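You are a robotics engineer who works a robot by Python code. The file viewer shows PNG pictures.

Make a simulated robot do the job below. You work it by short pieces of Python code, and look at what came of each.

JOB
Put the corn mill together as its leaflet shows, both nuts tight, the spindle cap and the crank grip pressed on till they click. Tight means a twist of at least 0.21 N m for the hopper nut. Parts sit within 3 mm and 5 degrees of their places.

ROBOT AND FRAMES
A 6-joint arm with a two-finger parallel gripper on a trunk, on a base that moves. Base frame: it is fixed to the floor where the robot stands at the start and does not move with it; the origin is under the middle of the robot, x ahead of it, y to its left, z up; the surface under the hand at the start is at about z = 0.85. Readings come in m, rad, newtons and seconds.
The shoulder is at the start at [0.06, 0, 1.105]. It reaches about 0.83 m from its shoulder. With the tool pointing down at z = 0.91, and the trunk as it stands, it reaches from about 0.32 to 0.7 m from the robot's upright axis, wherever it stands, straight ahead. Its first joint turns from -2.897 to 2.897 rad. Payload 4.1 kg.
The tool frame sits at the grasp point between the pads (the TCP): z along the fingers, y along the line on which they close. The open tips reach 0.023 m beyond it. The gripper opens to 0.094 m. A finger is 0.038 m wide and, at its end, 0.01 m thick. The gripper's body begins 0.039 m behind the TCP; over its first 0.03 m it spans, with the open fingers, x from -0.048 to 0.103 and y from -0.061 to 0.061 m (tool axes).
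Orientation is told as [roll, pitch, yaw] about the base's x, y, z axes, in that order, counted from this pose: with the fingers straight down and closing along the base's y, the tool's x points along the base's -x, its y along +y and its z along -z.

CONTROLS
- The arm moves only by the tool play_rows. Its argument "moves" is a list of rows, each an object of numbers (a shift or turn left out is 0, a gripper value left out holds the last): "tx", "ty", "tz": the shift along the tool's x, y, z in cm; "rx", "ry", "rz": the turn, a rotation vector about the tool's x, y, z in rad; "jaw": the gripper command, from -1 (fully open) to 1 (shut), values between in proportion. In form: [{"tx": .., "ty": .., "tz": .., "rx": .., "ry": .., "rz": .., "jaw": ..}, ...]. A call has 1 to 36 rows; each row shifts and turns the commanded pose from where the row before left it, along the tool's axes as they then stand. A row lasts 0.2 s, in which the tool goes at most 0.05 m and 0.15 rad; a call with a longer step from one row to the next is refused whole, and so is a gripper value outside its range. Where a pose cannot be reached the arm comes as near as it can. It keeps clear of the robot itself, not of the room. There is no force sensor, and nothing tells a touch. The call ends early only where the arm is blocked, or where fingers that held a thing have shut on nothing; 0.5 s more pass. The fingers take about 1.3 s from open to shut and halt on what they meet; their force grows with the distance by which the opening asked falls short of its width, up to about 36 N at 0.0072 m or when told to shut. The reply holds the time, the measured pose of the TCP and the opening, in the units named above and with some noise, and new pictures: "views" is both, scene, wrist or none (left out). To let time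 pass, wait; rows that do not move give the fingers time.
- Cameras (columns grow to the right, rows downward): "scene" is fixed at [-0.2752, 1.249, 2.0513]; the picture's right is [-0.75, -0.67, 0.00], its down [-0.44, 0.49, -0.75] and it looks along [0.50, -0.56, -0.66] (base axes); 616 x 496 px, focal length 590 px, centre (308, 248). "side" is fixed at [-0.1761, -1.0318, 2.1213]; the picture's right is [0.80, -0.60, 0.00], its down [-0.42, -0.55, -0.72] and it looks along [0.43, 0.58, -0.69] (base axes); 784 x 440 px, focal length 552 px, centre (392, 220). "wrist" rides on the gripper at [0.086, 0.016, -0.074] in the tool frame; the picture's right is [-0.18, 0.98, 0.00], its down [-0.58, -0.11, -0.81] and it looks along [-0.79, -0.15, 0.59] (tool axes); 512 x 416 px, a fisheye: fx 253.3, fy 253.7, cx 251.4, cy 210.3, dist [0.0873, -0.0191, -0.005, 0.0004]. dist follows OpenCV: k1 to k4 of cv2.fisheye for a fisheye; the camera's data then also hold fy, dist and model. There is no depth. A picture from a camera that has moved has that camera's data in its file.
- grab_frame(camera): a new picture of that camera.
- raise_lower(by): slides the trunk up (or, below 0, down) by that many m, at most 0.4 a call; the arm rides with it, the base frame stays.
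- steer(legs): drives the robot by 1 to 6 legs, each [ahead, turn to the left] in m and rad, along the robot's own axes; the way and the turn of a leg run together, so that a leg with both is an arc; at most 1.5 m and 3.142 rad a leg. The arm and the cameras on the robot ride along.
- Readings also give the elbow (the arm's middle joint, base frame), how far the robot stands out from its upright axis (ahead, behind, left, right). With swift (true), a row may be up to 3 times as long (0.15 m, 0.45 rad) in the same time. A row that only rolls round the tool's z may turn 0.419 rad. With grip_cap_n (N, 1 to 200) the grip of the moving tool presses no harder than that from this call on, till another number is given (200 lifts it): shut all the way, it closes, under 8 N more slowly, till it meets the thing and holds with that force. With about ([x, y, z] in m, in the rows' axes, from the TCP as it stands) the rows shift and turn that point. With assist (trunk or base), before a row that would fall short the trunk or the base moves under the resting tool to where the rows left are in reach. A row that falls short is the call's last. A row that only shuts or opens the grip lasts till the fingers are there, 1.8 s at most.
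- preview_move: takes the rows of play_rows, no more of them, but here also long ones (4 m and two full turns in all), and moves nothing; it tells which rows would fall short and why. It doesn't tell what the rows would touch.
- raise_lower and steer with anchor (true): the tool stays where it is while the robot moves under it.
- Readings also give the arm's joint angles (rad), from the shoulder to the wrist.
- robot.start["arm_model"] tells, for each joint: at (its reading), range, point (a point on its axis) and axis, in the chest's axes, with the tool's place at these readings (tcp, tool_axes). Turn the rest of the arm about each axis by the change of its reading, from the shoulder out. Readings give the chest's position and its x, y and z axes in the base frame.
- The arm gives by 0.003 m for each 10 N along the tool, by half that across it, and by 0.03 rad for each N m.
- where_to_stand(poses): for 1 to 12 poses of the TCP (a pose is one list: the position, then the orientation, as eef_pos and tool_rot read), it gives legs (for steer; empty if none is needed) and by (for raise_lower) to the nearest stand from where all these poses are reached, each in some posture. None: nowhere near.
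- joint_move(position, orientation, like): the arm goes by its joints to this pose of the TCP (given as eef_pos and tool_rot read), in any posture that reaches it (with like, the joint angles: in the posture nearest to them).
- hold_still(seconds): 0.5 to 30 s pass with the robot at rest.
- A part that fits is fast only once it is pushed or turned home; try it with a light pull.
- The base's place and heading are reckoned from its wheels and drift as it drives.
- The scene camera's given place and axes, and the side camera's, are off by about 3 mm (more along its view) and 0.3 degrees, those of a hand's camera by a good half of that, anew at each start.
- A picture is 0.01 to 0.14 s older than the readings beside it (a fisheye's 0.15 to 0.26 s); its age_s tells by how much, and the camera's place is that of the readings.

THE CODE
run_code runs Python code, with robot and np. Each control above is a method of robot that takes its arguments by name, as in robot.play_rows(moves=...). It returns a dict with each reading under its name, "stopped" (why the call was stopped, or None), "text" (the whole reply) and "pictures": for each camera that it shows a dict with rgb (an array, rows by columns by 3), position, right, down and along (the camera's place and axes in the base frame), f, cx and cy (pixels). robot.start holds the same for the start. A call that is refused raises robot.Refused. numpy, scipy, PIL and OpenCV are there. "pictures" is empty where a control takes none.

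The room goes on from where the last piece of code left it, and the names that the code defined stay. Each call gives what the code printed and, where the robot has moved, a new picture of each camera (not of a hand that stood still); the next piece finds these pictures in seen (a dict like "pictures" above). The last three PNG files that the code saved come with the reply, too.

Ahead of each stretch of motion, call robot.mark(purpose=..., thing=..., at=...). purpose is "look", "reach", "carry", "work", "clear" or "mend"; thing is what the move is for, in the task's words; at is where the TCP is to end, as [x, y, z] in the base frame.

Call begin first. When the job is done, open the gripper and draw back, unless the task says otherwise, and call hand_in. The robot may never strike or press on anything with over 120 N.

Request:
begin()

```text
The code runs in /workdir/runs/start0.
time_s: 0.0
eef_pos: [0.4154, -0.0756, 1.1505]
tool_rot: [0.001, 0.001, 0.0]
grip_width: 0.0939
joint angles: [0.209, 0.002, 0.0, 1.944, 0.0, 1.196, -0.208]
elbow: [0.0963, -0.0073, 1.4174]
trunk travel left (down, up): [-0.535, 0.055]
robot x, y, heading: [0.0028, -0.0048, -0.0]
stands out: [0.464, 0.255, 0.276, 0.268]
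chest position: [0.0008, -0.0001, 1.1052]
chest axes: [[1.0, 0.0, 0.0], [0.0, 1.0, 0.0], [0.0, 0.0, 1.0]]
at 0 s; pictures: scene, wrist, side
```

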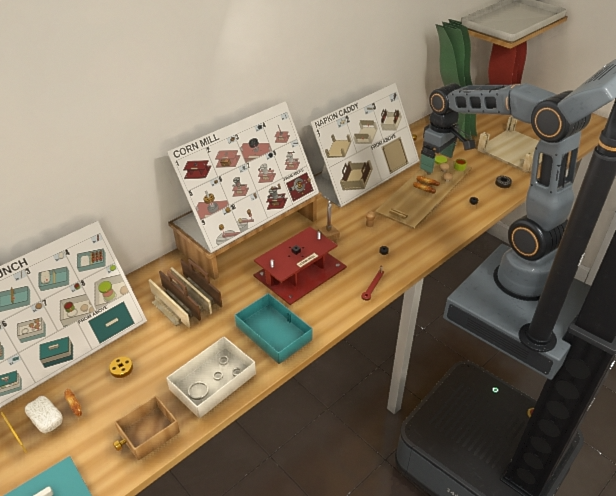

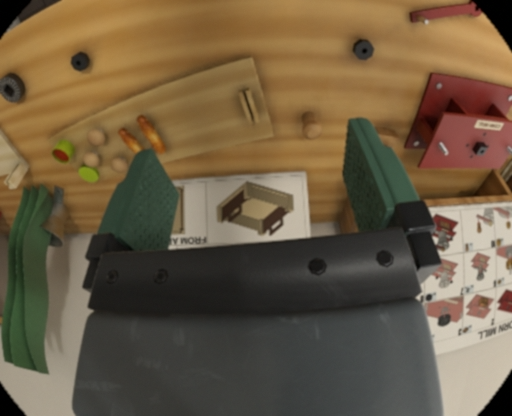

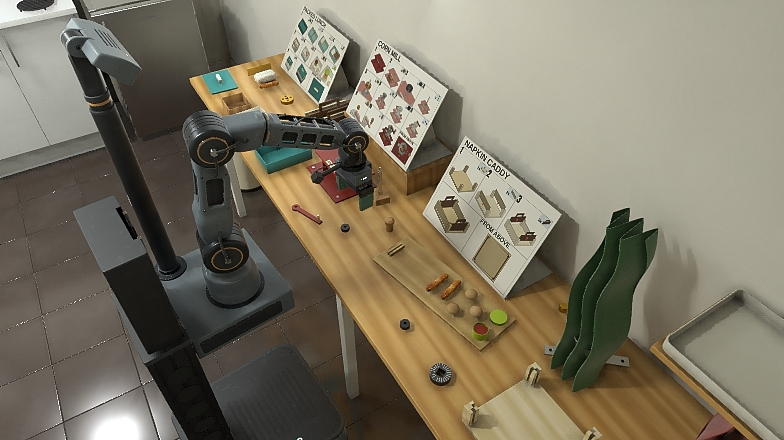

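```python
from PIL import Image
import cv2, json
def show(d):
    for k,v in d.items():
        if k=='pictures':
            for c,p in v.items():
                print(c,{a:(b if a!='rgb' else b.shape) for a,b in p.items()})
        else: print(k,v)
show(robot.start)
def crop(p,box,s,name):
    a=p['rgb'] if isinstance(p,dict) else p
    im=Image.fromarray(np.clip(a,0,255).astype(np.uint8)).crop(box)
    im=im.resize((int(im.width*s),int(im.height*s)),Image.BICUBIC); im.save(name)
P=robot.start['pictures']
crop(P['scene'],(160,90,340,260),6,'a.png')
crop(P['side'],(330,30,470,180),7,'b.png')
crop(P['scene'],(90,180,420,470),3.5,'c.png')
```

```text
stopped None
text time_s: 0.0
eef_pos: [0.4154, -0.0756, 1.1505]
tool_rot: [0.001, 0.001, 0.0]
grip_width: 0.0939
joint angles: [0.209, 0.002, 0.0, 1.944, 0.0, 1.196, -0.208]
elbow: [0.0963, -0.0073, 1.4174]
trunk travel left (down, up): [-0.535, 0.055]
robot x, y, heading: [0.0028, -0.0048, -0.0]
stands out: [0.464, 0.255, 0.276, 0.268]
chest position: [0.0008, -0.0001, 1.1052]
chest axes: [[1.0, 0.0, 0.0], [0.0, 1.0, 0.0], [0.0, 0.0, 1.0]]
time_s 0.0
eef_pos [0.4154, -0.0756, 1.1505]
tool_rot [0.001, 0.001, 0.0]
grip_width 0.0939
joint angles [0.209, 0.002, 0.0, 1.944, 0.0, 1.196, -0.208]
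elbow [0.0963, -0.0073, 1.4174]
trunk travel left (down, up) [-0.535, 0.055]
robot x, y, heading [0.0028, -0.0048, -0.0]
stands out [0.464, 0.255, 0.276, 0.268]
chest position [0.0008, -0.0001, 1.1052]
chest axes [[1.0, 0.0, 0.0], [0.0, 1.0, 0.0], [0.0, 0.0, 1.0]]
scene {'position': array([-0.2752,  1.249 ,  2.0513]), 'right': array([-0.7468, -0.6651,  0.    ]), 'down': array([-0.4363,  0.4899, -0.7547]), 'along': array([ 0.502 , -0.5636, -0.656 ]), 'f': 589.7, 'cx': 308.0, 'cy': 248.0, 'age_s': 0.094, 'rgb': (496, 616, 3)}
wrist {'position': array([ 0.3289, -0.0575,  1.2233]), 'right': array([1.845e-01, 9.829e-01, 7.000e-04]), 'down': array([ 0.5813, -0.1096,  0.8062]), 'along': array([ 0.7925, -0.1483, -0.5916]), 'f': 253.3, 'cx': 251.4, 'cy': 210.3, 'fy': 253.7, 'dist': array([ 0.0873, -0.0191, -0.005 ,  0.0004]), 'model': 'fisheye', 'age_s': 0.177, 'rgb': (416, 512, 3)}
side {'position': array([-0.1761, -1.0318,  2.1213]), 'right': array([ 0.7999, -0.6001,  0.    ]), 'down': array([-0.4153, -0.5535, -0.7219]), 'along': array([ 0.4332,  0.5775, -0.692 ]), 'f': 552.2, 'cx': 392.0, 'cy': 220.0, 'age_s': 0.093, 'rgb': (440, 784, 3)}
arm_model {'at': [0.20857, 0.00227, 0.0, 1.94412, -0.00017, 1.1952, -0.20857], 'range': [[-2.86234, 2.86234], [-1.46608, 2.05949], [0.0, 0.0], [0.03491, 2.56563], [-2.86234, 2.86234], [-2.00713, 2.00713], [-3.00197, 3.00197]], 'point': [[0.06, 0.0, -0.1608], [0.06, 0.0, 0.0001], [0.0602, -0.0001, 0.0937], [0.0962, -0.0077, 0.3122], [0.2073, -0.0312, 0.3063], [0.4157, -0.0754, 0.2223], [0.4157, -0.0754, 0.1523]], 'axis': [[0.0, 0.0, -1.0], [0.2071, 0.9783, 0.0], [0.0, 0.0, 0.0], [0.2071, 0.9783, 0.0], [0.9101, -0.1927, -0.3668], [0.2071, 0.9783, -0.0001], [0.0, -0.0001, -1.0]], 'slides': [False, False, False, False, False, False, False], 'tcp':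 [0.4157, -0.0754, 0.0453], 'tool_axes': [[-1.0, 0.0001, 0.0], [0.0001, 1.0, -0.0001], [0.0, -0.0001, -1.0]]}
at 0 s; pictures: a.png, b.png, c.png
```

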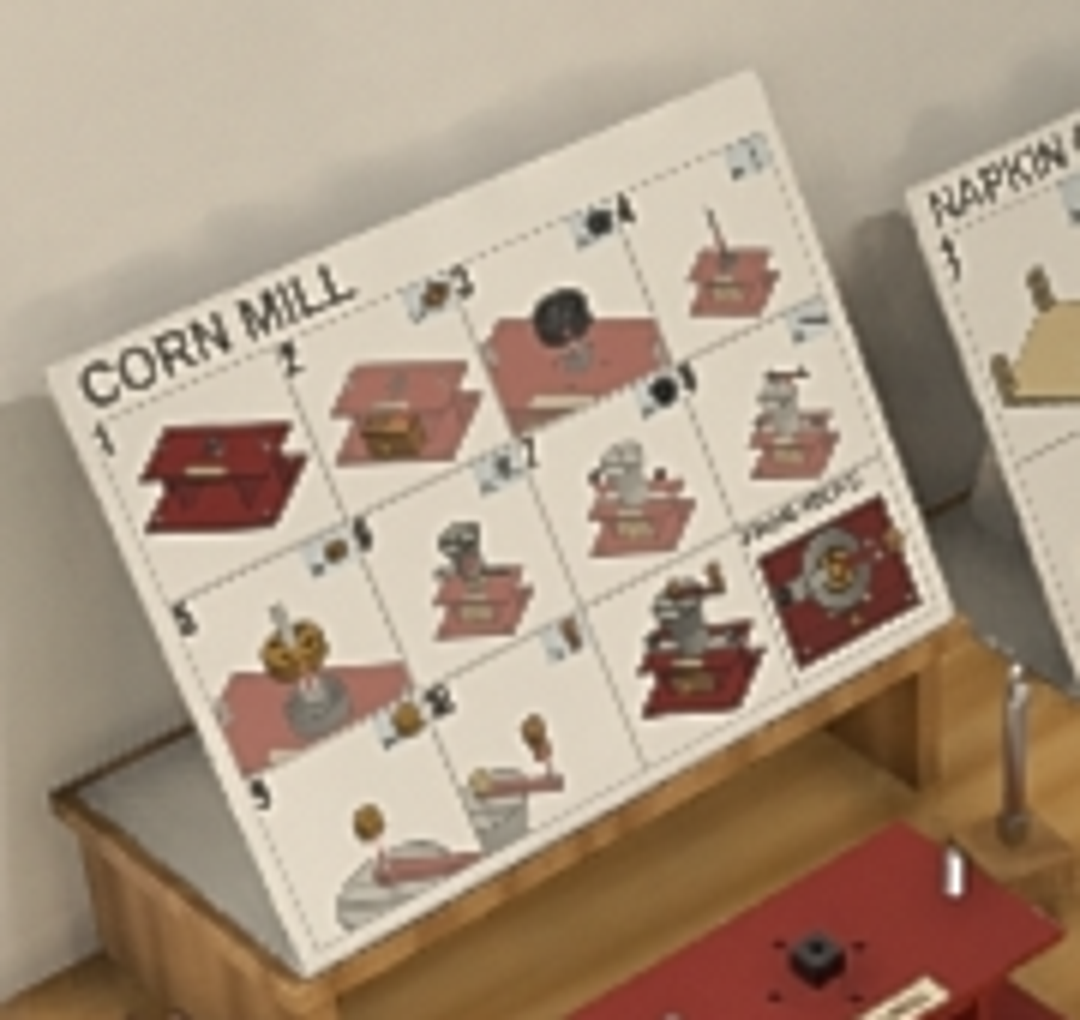

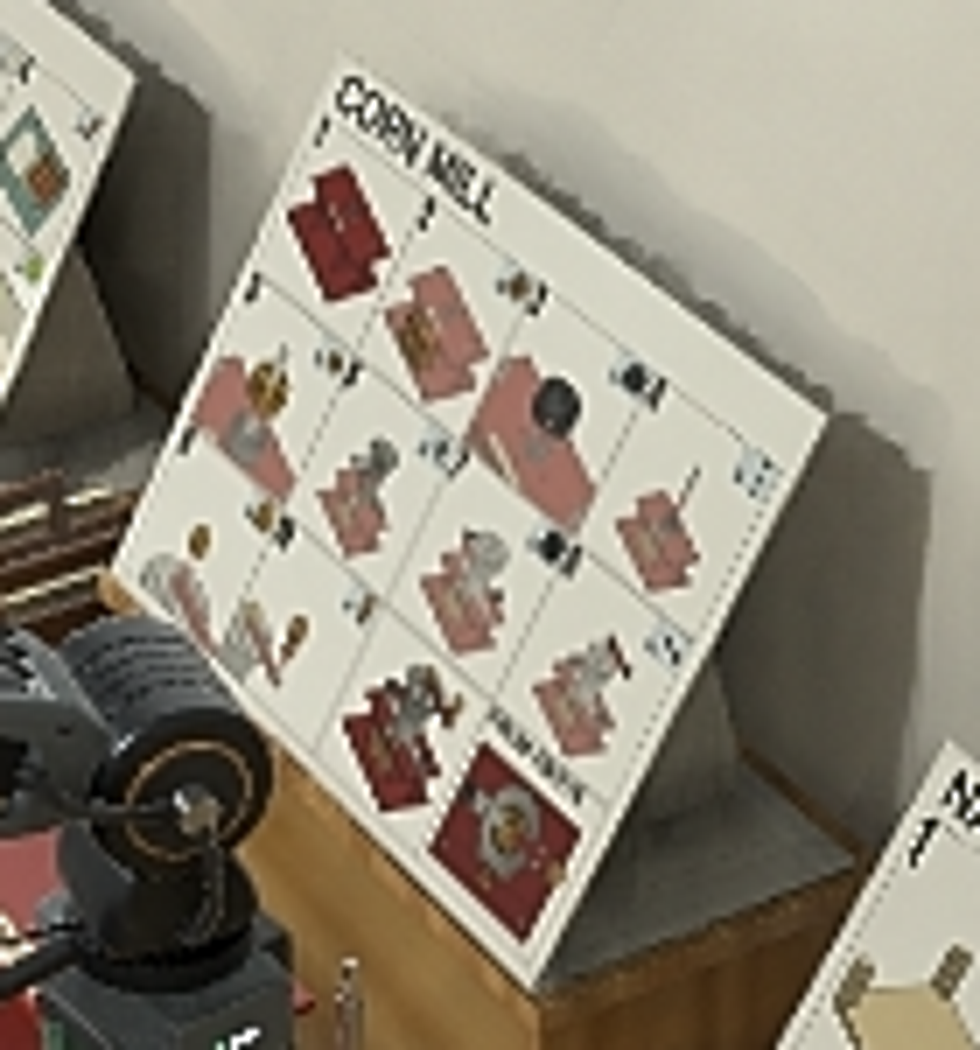

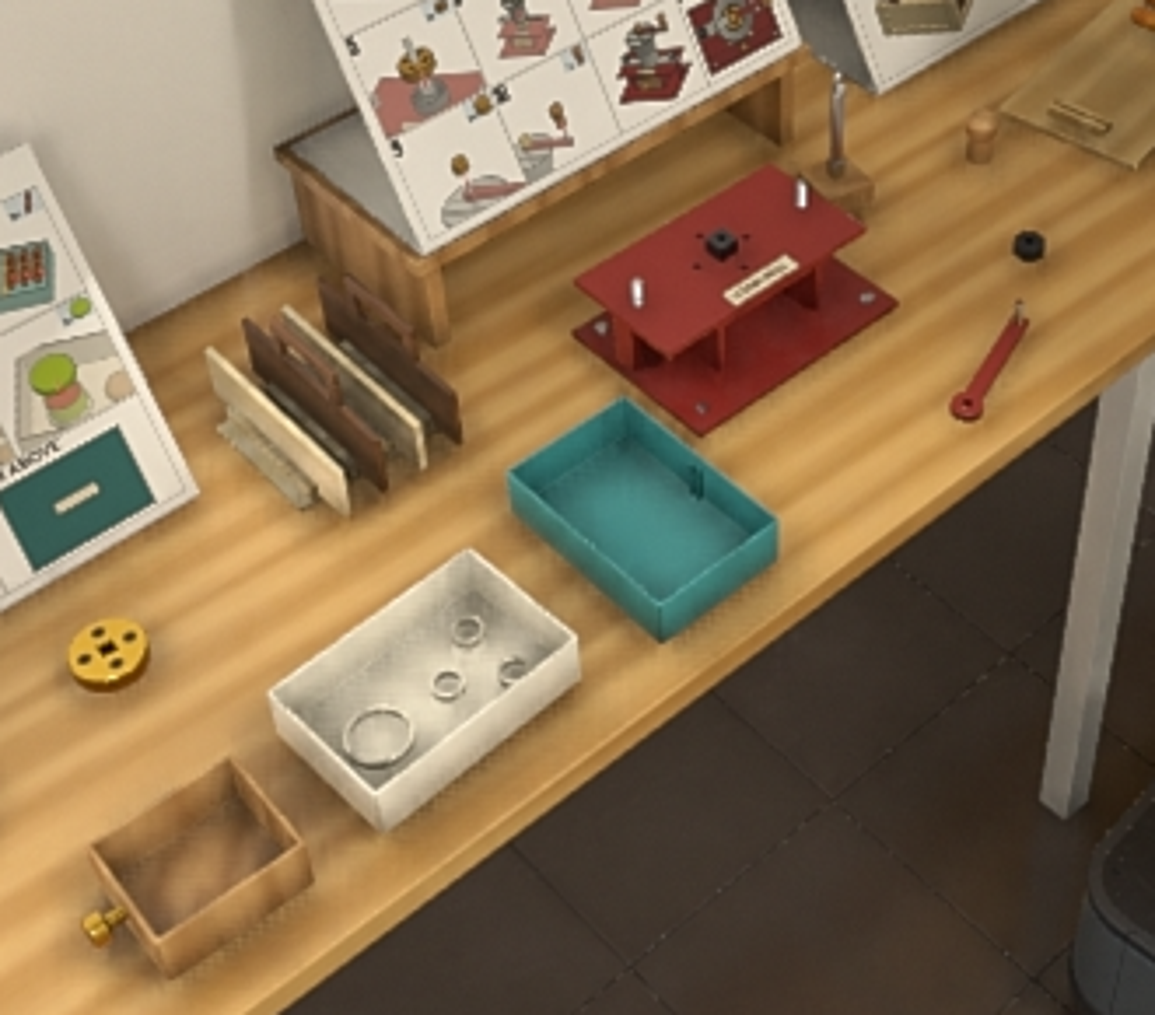

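```python
def avg(cam,n=8):
    fr=[robot.grab_frame(camera=cam)['pictures'][cam] for i in range(n)]
    p=dict(fr[-1]); p['rgb']=np.mean([f['rgb'].astype(float) for f in fr],0)
    for k in ('position','right','down','along'): p[k]=np.mean([f[k] for f in fr],0)
    return p
S0=avg('scene'); D0=avg('side'); W0=avg('wrist')
crop(S0,(0,0,616,496),2.4,'a.png')
crop(D0,(0,0,784,440),2.2,'b.png')
crop(W0,(0,0,512,416),2.8,'c.png')
```

```text
at 0 s; pictures: a.png, b.png, c.png
```

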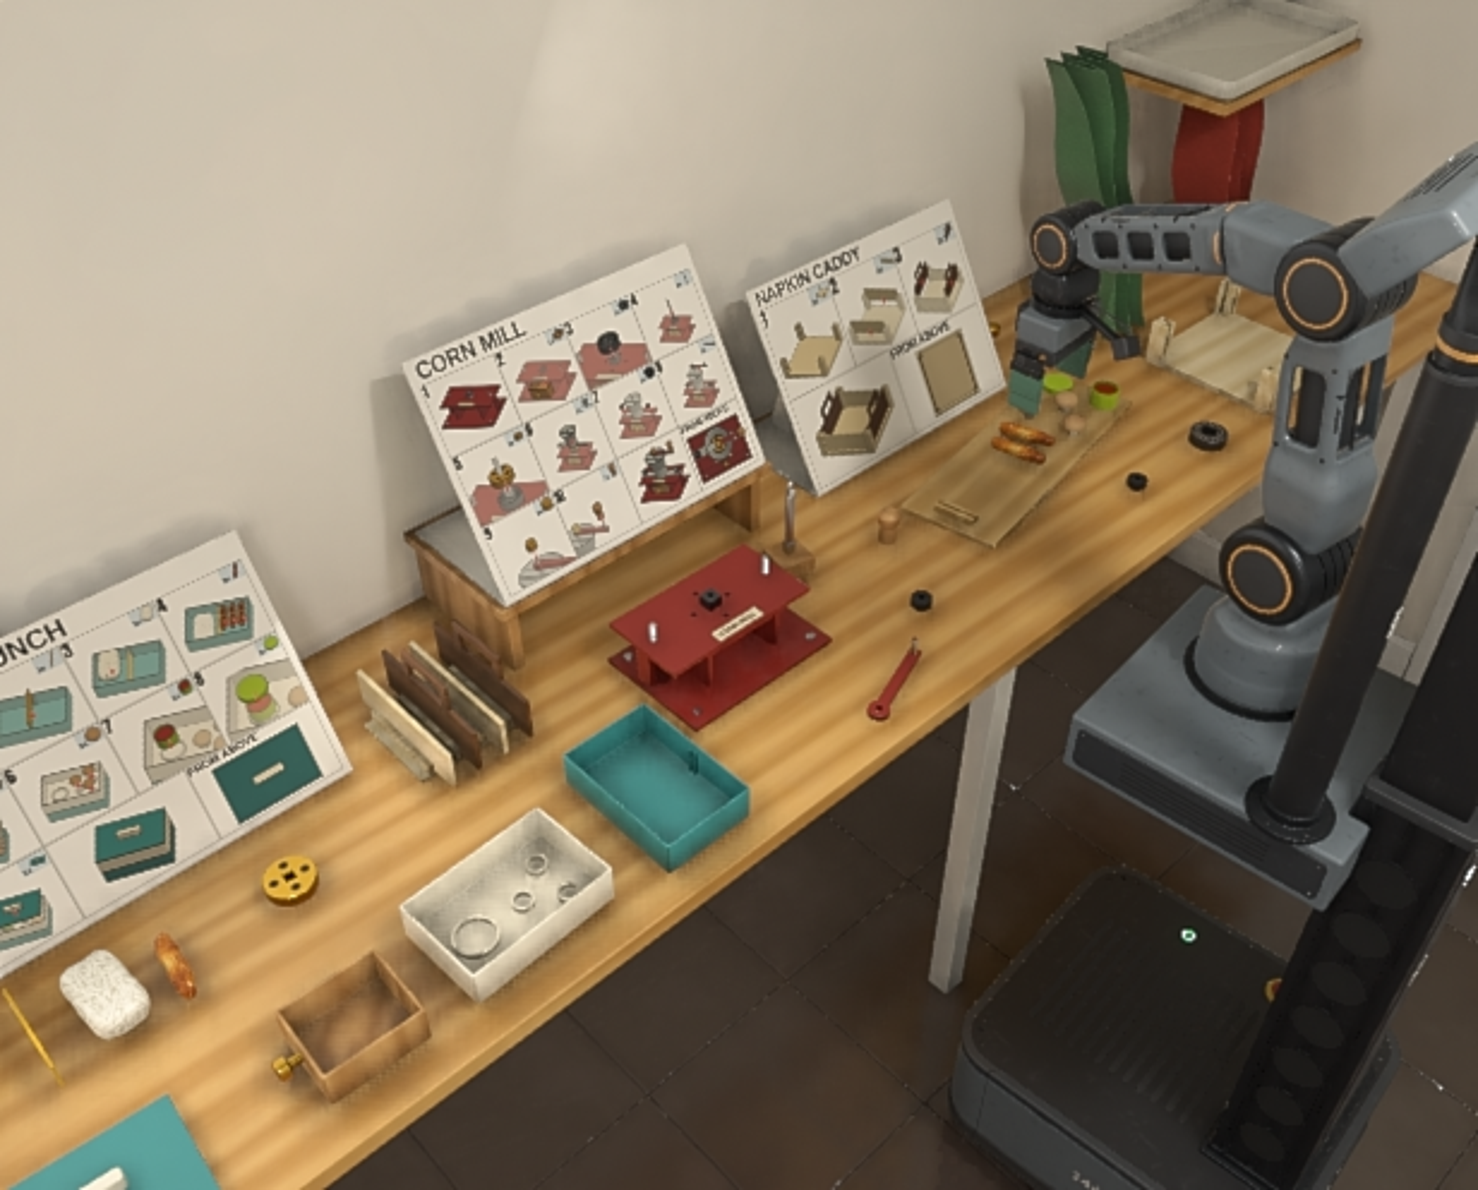

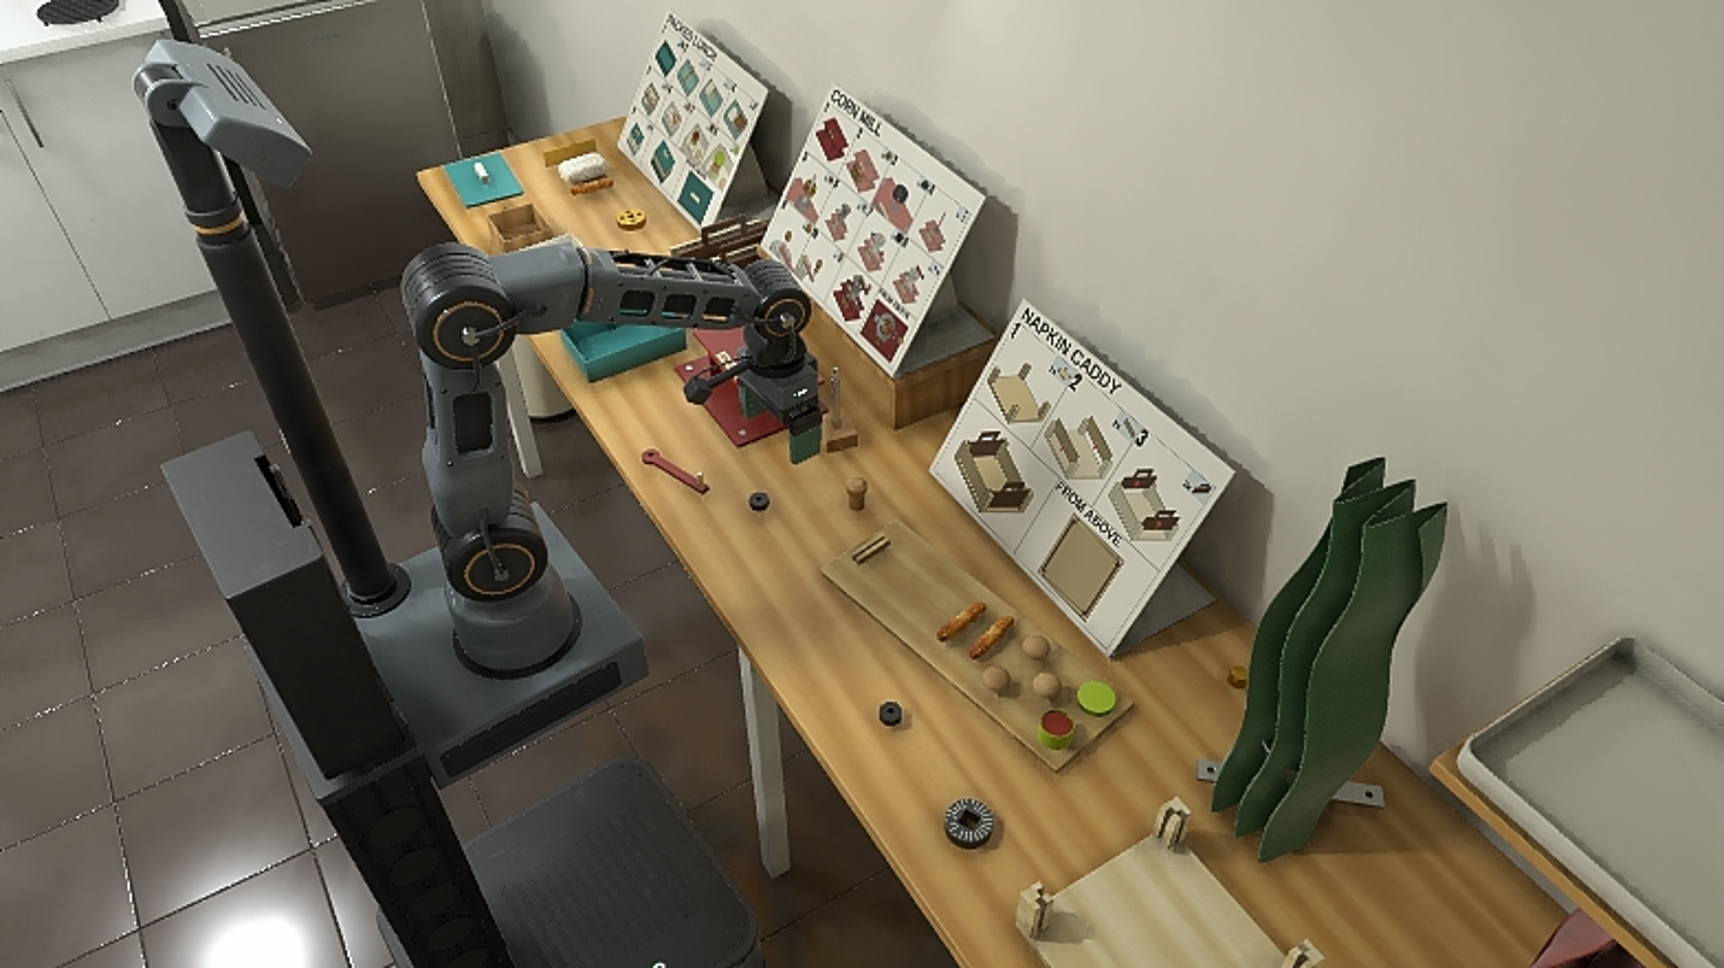

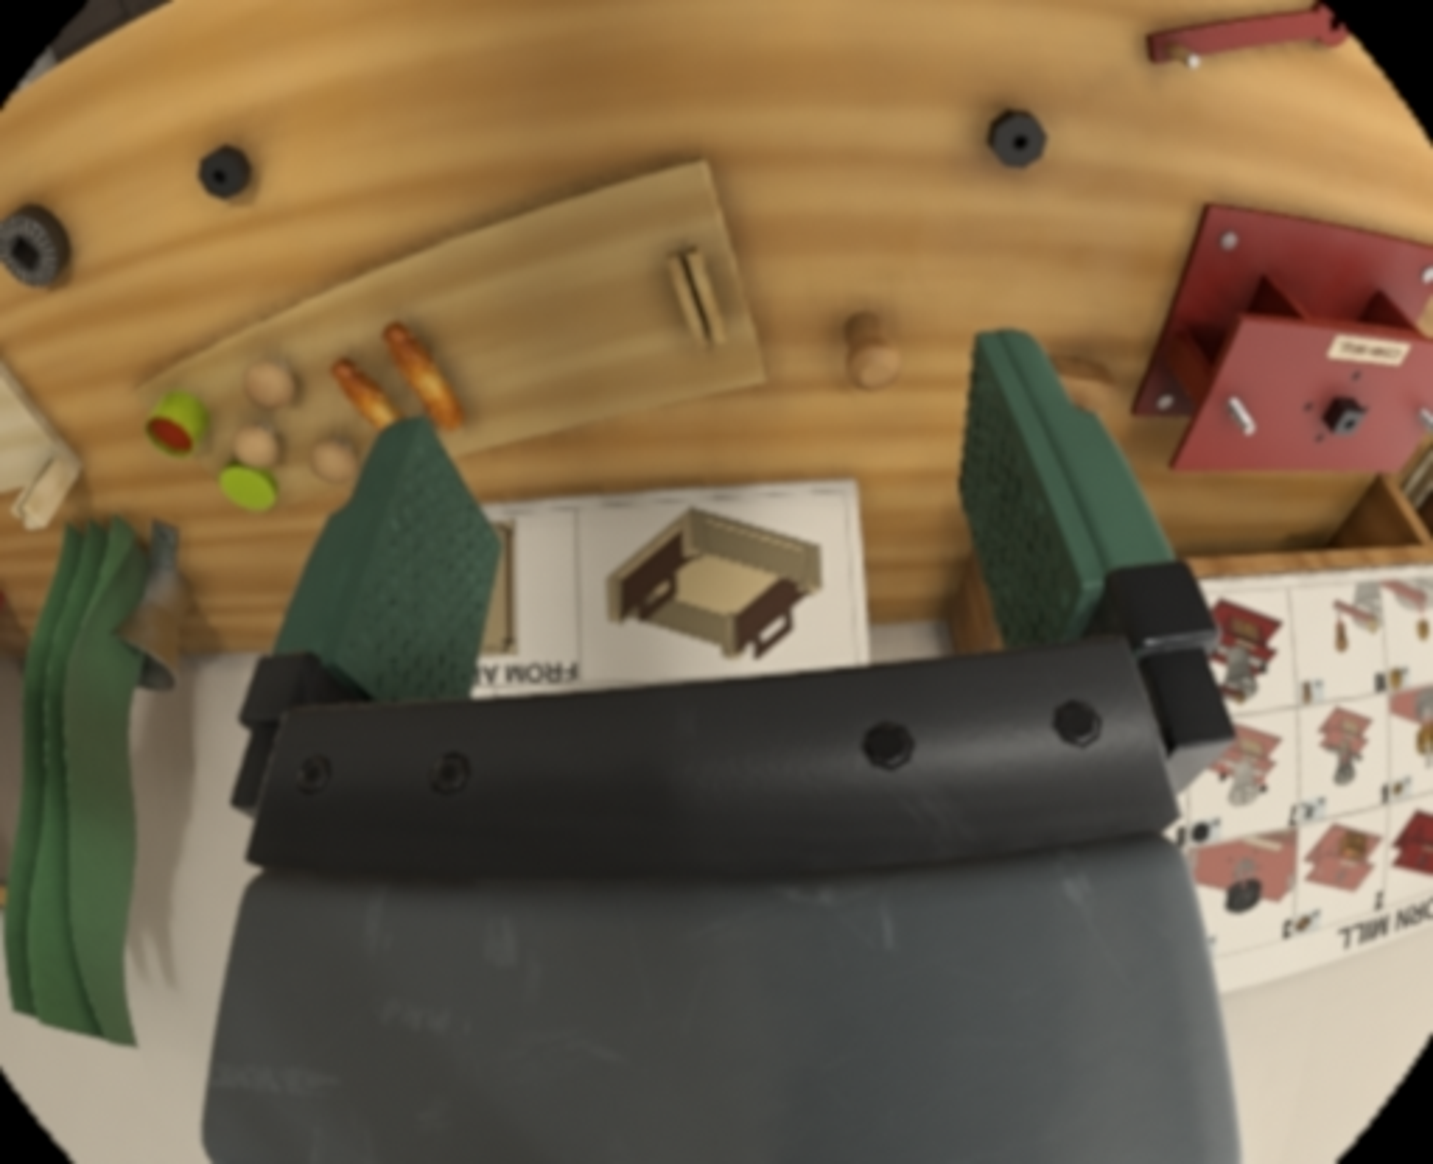

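```python
from scipy.spatial.transform import Rotation as Rot
from scipy.optimize import least_squares
np.set_printoptions(precision=4,suppress=True,linewidth=160)
def camR(p):
    M=np.array([p['right'],p['down'],p['along']],float).T
    U,_,Vt=np.linalg.svd(M); return U@Vt
def ray(p,u,v):
    if p.get('model')=='fisheye':
        x=(u-p['cx'])/p['f']; y=(v-p['cy'])/p['fy']; rd=np.hypot(x,y); k=p['dist']; th=rd
        for i in range(30):
            th-= (th*(1+k[0]*th**2+k[1]*th**4+k[2]*th**6+k[3]*th**8)-rd)/(1+3*k[0]*th**2+5*k[1]*th**4+7*k[2]*th**6+9*k[3]*th**8)
        d=np.array([x/max(rd,1e-9)*np.sin(th),y/max(rd,1e-9)*np.sin(th),np.cos(th)])
    else:
        d=np.array([(u-p['cx'])/p['f'],(v-p['cy'])/p['f'],1.]); d/=np.linalg.norm(d)
    return np.array(p['position'],float),camR(p)@d
def proj(p,X):
    X=np.asarray(X,float); c=(X-p['position'])@camR(p)
    if p.get('model')=='fisheye':
        r=np.hypot(c[...,0],c[...,1]); th=np.arctan2(r,c[...,2]); k=p['dist']
        td=th*(1+k[0]*th**2+k[1]*th**4+k[2]*th**6+k[3]*th**8)
        return np.stack([p['cx']+p['f']*td*c[...,0]/np.maximum(r,1e-12),p['cy']+p['fy']*td*c[...,1]/np.maximum(r,1e-12)],-1)
    return np.stack([p['cx']+p['f']*c[...,0]/c[...,2],p['cy']+p['f']*c[...,1]/c[...,2]],-1)
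def onz(p,u,v,z):
    o,d=ray(p,u,v); return o+d*(z-o[2])/d[2]
def tri(*obs):
    A=np.zeros((3,3)); b=np.zeros(3); L=[]
    for p,u,v in obs:
        o,d=ray(p,u,v); M=np.eye(3)-np.outer(d,d); A+=M; b+=M@o; L.append((M,o))
    X=np.linalg.solve(A,b); return X,np.array([np.linalg.norm(M@(X-o)) for M,o in L])
s=lambda u,v:(S0,u/2.4,v/2.4); d=lambda u,v:(D0,u/2.2,v/2.2); w=lambda u,v:(W0,u/2.8,v/2.8)
print('nutA',tri(s(921,597),d(759,498),w(1019,141)))
print('nutB',tri(s(1137,478),d(890,711),w(220,175)))
print('burr',tri(s(1208,431),d(969,818),w(25,251)))
print('brass',tri(s(290,875),d(632,216)))
print('grip',tri(s(889,513),d(857,484),w(874,366)))
print('spindle top',tri(s(790,485),d(835,370)))
print('cap',tri(s(993,328),d(1238,675)))
print('crank hole',tri(s(879,709),d(650,456)))
print('crank pin top',tri(s(914,638),d(700,473),w(1193,61)))
print('stud R top',tri(s(765,557),w(1249,429)))
print('boss top',tri(s(710,595),w(1349,421)))
print('green bottom',[onz(*d(u,v),0.85) for u,v in [(1214,812),(1237,836),(1261,861),(1305,845)]])
print('green top',tri(s(1046,58),d(1335,497)),tri(d(1445,503),s(1120,60)))
print('hopper ears',[onz(*d(u,v),0.855) for u,v in [(1209,770),(1369,795)]])
print('drawer',[onz(*s(u,v),0.85) for u,v in [(333,1101),(430,1035)]],onz(*s(283,1068),0.875))
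print('table',[onz(*s(u,v),0.85) for u,v in [(320,1180),(1260,480)]],[onz(*d(u,v),0.85) for u,v in [(417,173),(960,965),(1380,745)]])
crop(D0,(520,190,700,410),6,'a.png')
crop(S0,(395,10,520,180),7,'b.png')
crop(W0,(0,150,120,400),6,'c.png')
```

```text
nutA (array([0.463 , 0.0778, 0.8679]), array([0.0066, 0.0054, 0.0017]))
nutB (array([ 0.3871, -0.3342,  0.8655]), array([0.0058, 0.0042, 0.0017]))
burr (array([ 0.3674, -0.5075,  0.8657]), array([0.0053, 0.0049, 0.0003]))
brass (array([0.6921, 0.8727, 0.8694]), array([0.0071, 0.0071]))
grip (array([ 0.579 , -0.0062,  0.8943]), array([0.0056, 0.0058, 0.0003]))
spindle top (array([0.6402, 0.131 , 0.9879]), array([0.0067, 0.0067]))
cap (array([ 0.779 , -0.5561,  0.8597]), array([0.0068, 0.0068]))
crank hole (array([0.3849, 0.2655, 0.8584]), array([0.005, 0.005]))
crank pin top (array([0.4146, 0.1609, 0.8832]), array([0.0064, 0.0052, 0.002 ]))
stud R top (array([0.6045, 0.2166, 0.9403]), array([0.0044, 0.0044]))
boss top (array([0.6126, 0.308 , 0.9316]), array([0.0035, 0.0035]))
green bottom [array([ 0.616 , -0.6672,  0.85  ]), array([ 0.6132, -0.7044,  0.85  ]), array([ 0.6105, -0.742 ,  0.85  ]), array([ 0.6671, -0.7592,  0.85  ])]
green top (array([ 0.7602, -0.6092,  1.2669]), array([0.0226, 0.0226])) (array([ 0.7304, -0.711 ,  1.2923]), array([0.0319, 0.0319]))
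hopper ears [array([ 0.652 , -0.6264,  0.855 ]), array([ 0.7778, -0.7639,  0.855 ])]
drawer [array([0.452 , 0.9925, 0.85  ]), array([0.4391, 0.8901, 0.85  ])] [0.498  1.0086 0.875 ]
table [array([0.3986, 1.0452, 0.85  ]), array([ 0.2555, -0.4647,  0.85  ])] [array([0.4412, 1.3225, 0.85  ]), array([ 0.2569, -0.6286,  0.85  ]), array([ 0.8516, -0.7273,  0.85  ])]
at 0 s; pictures: a.png, b.png, c.png
```

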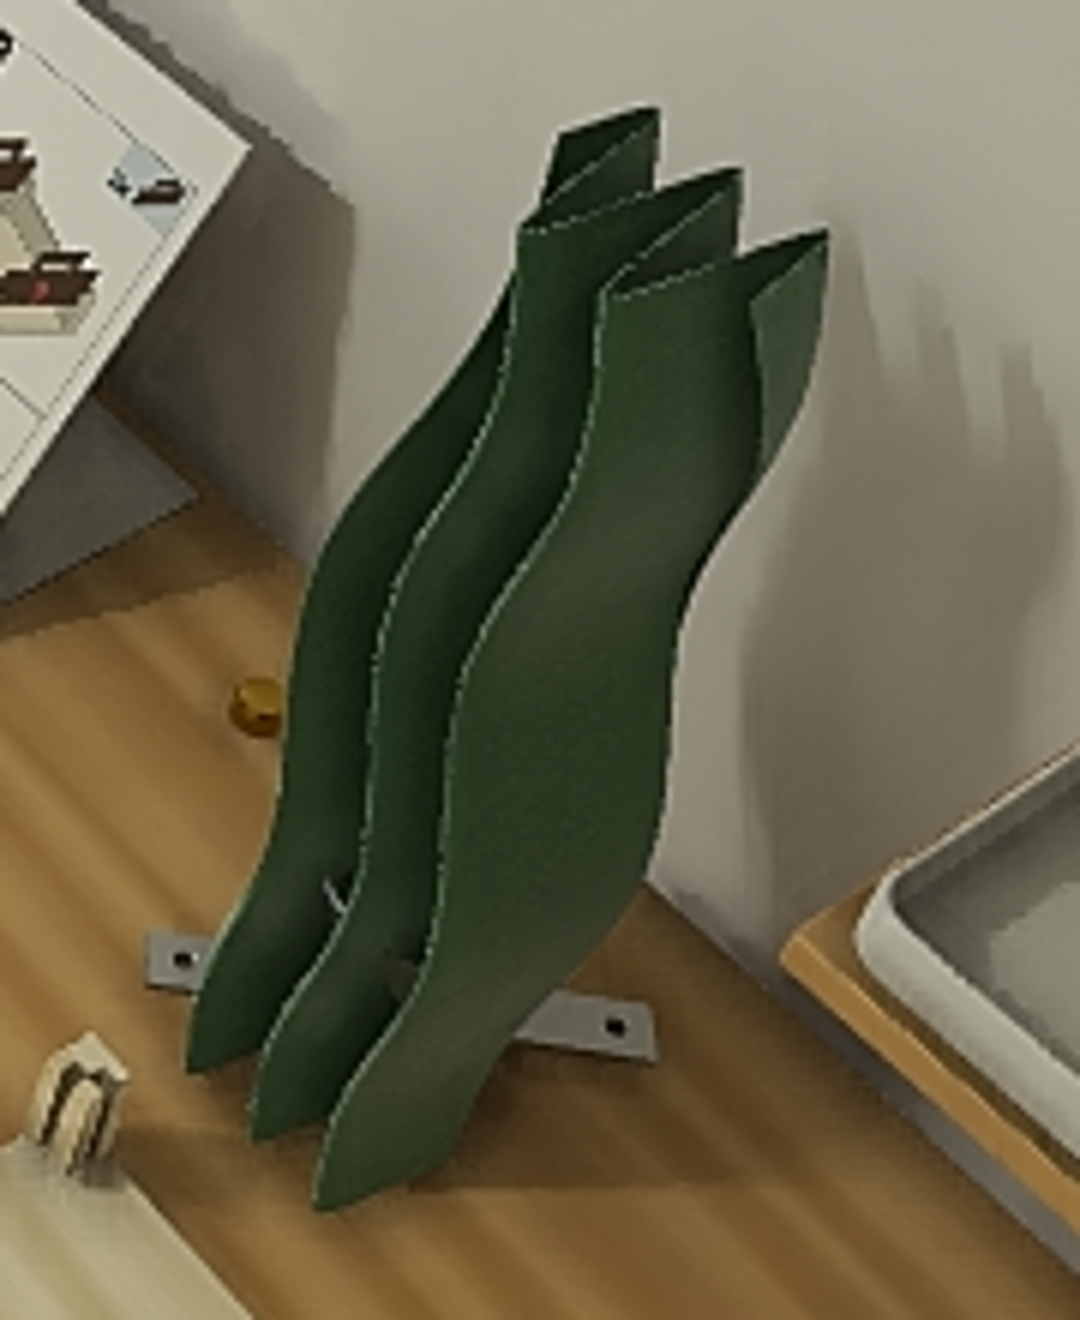

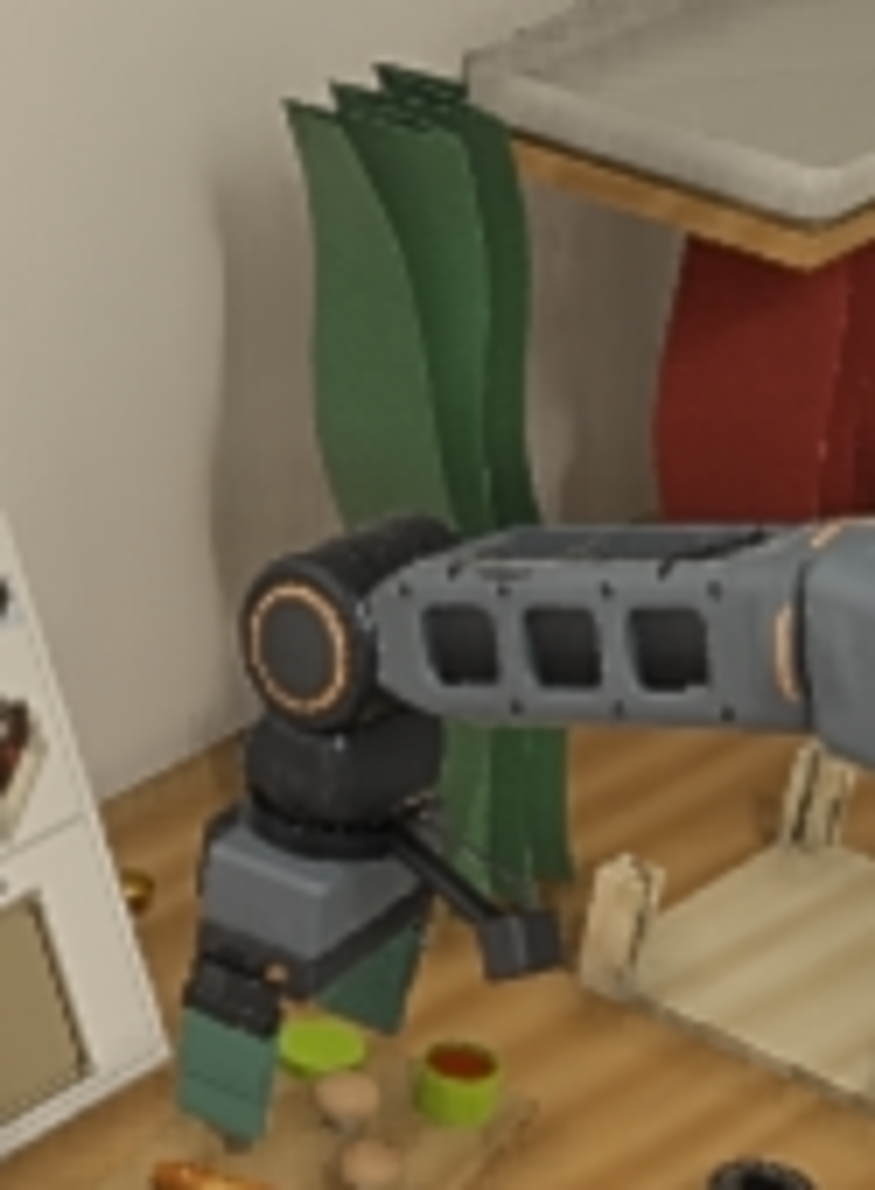

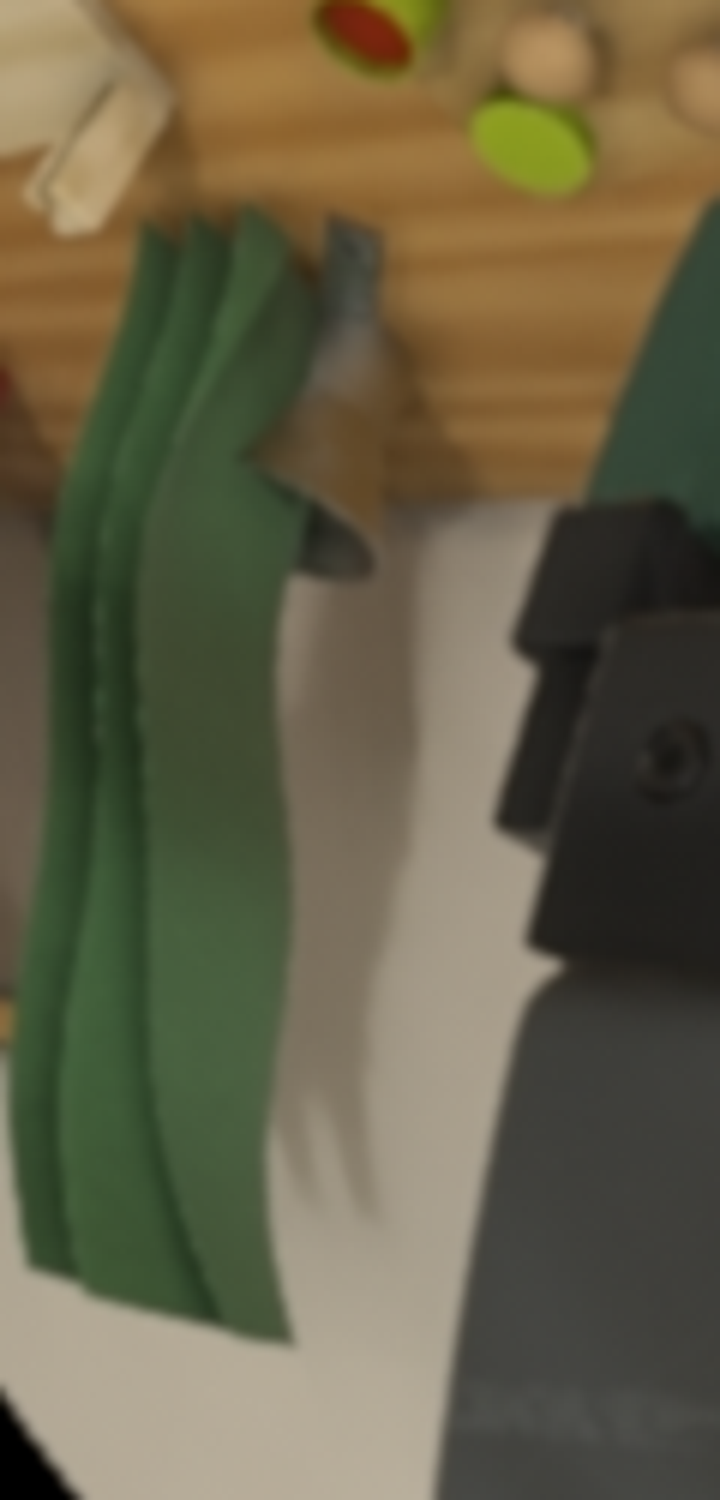

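```python
print('leg foot',[onz(*s(u,v),0.0) for u,v in [(930,982),(947,993),(962,982)]],[onz(*d(u,v),0.0) for u,v in [(770,878),(790,870)]])
print('leg2',[onz(*d(u,v),0.0) for u,v in [(527,477),(541,473)]])
print('platform corner FL top',tri(s(1072,716),d(535,504)))
print('platform corner FR top',tri(s(1205,588),d(641,636)))
for z in (0.94,):
    print([onz(*s(u,v),z) for u,v in [(1072,716),(1205,588),(1332,868)]],[onz(*d(u,v),z) for u,v in [(641,636),(432,758)]])
print('led',tri(s(1188,935),d(659,966)))
for z in (0.25,0.3):
    print(z,[onz(*s(u,v),z) for u,v in [(970,1020),(968,1050),(985,1075),(1100,875),(1130,870),(1150,1170)]],[onz(*d(u,v),z) for u,v in [(610,762),(645,768),(755,920),(750,950)]])
# leaflet corners
LC=[tri(s(403,364),d(834,85)),tri(s(685,244),d(986,197)),tri(s(766,464),d(892,377)),tri(s(506,606),d(761,245))]
for x in LC: print(x)
NC=[tri(s(747,291),d(1023,298)),tri(s(947,199),d(1234,468)),tri(s(1005,390),d(1110,657)),tri(s(816,495),d(930,471))]
for x in NC: print(x)
def rect(p,pts,sc,W=1600,H=1300):
    Hm=cv2.getPerspectiveTransform(np.float32(pts)/sc-0.5,np.float32([[0,0],[W,0],[W,H],[0,H]]))
    return cv2.warpPerspective(p['rgb'].astype(np.float32),Hm,(W,H),flags=cv2.INTER_CUBIC)
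a=rect(S0,[(403,364),(685,244),(766,464),(506,606)],2.4)
crop(a,(0,0,1600,1300),0.9,'a.png')
crop(S0,(105,385,190,465),12,'b.png')
crop(S0,(245,190,395,310),9,'c.png')
```

```text
leg foot [array([0.3958, 0.0135, 0.    ]), array([0.362 , 0.0119, 0.    ]), array([ 0.3556, -0.0223,  0.    ])] [array([ 0.3683, -0.0157,  0.    ]), array([ 0.4077, -0.0248,  0.    ])]
leg2 [array([0.4862, 1.27  , 0.    ]), array([0.5213, 1.2622, 0.    ])]
platform corner FL top (array([0.176 , 0.1975, 0.9351]), array([0.003, 0.003]))
platform corner FR top (array([ 0.1742, -0.0971,  0.9348]), array([0.0065, 0.0065]))
[array([0.1708, 0.2029, 0.94  ]), array([ 0.1651, -0.0886,  0.94  ]), array([-0.1295,  0.2122,  0.94  ])] [array([ 0.1795, -0.0992,  0.94  ]), array([-0.0985, -0.1125,  0.94  ])]
led (array([ 0.0744, -0.1592,  0.2571]), array([0.0057, 0.0057]))
0.25 [array([0.2335, 0.1774, 0.25  ]), array([0.208 , 0.2192, 0.25  ]), array([0.168 , 0.2356, 0.25  ]), array([ 0.2289, -0.1744,  0.25  ]), array([ 0.1985, -0.2147,  0.25  ]), array([-0.0731,  0.2054,  0.25  ])] [array([0.1994, 0.2246, 0.25  ]), array([0.2434, 0.1758, 0.25  ]), array([ 0.2439, -0.1821,  0.25  ]), array([ 0.21  , -0.2193,  0.25  ])]
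0.3 [array([0.2194, 0.2072, 0.3   ]), array([0.1946, 0.2478, 0.3   ]), array([0.1557, 0.2637, 0.3   ]), array([ 0.2149, -0.1349,  0.3   ]), array([ 0.1854, -0.174 ,  0.3   ]), array([-0.0787,  0.2343,  0.3   ])] [array([0.1893, 0.191 , 0.3   ]), array([0.2322, 0.1435, 0.3   ]), array([ 0.2326, -0.2048,  0.3   ]), array([ 0.1997, -0.241 ,  0.3   ])]
(array([0.9038, 0.4888, 1.2219]), array([0.006, 0.006]))
(array([0.867 , 0.0749, 1.2231]), array([0.008, 0.008]))
(array([0.7158, 0.0901, 0.9633]), array([0.0077, 0.0077]))
(array([0.7549, 0.5075, 0.9663]), array([0.0079, 0.0079]))
(array([ 0.855 , -0.0303,  1.1169]), array([0.0068, 0.0068]))
(array([ 0.8211, -0.4434,  1.1141]), array([0.008, 0.008]))
(array([ 0.6733, -0.4315,  0.8472]), array([0.0097, 0.0097]))
(array([ 0.7107, -0.0155,  0.8533]), array([0.0055, 0.0055]))
at 0 s; pictures: a.png, b.png, c.png
```

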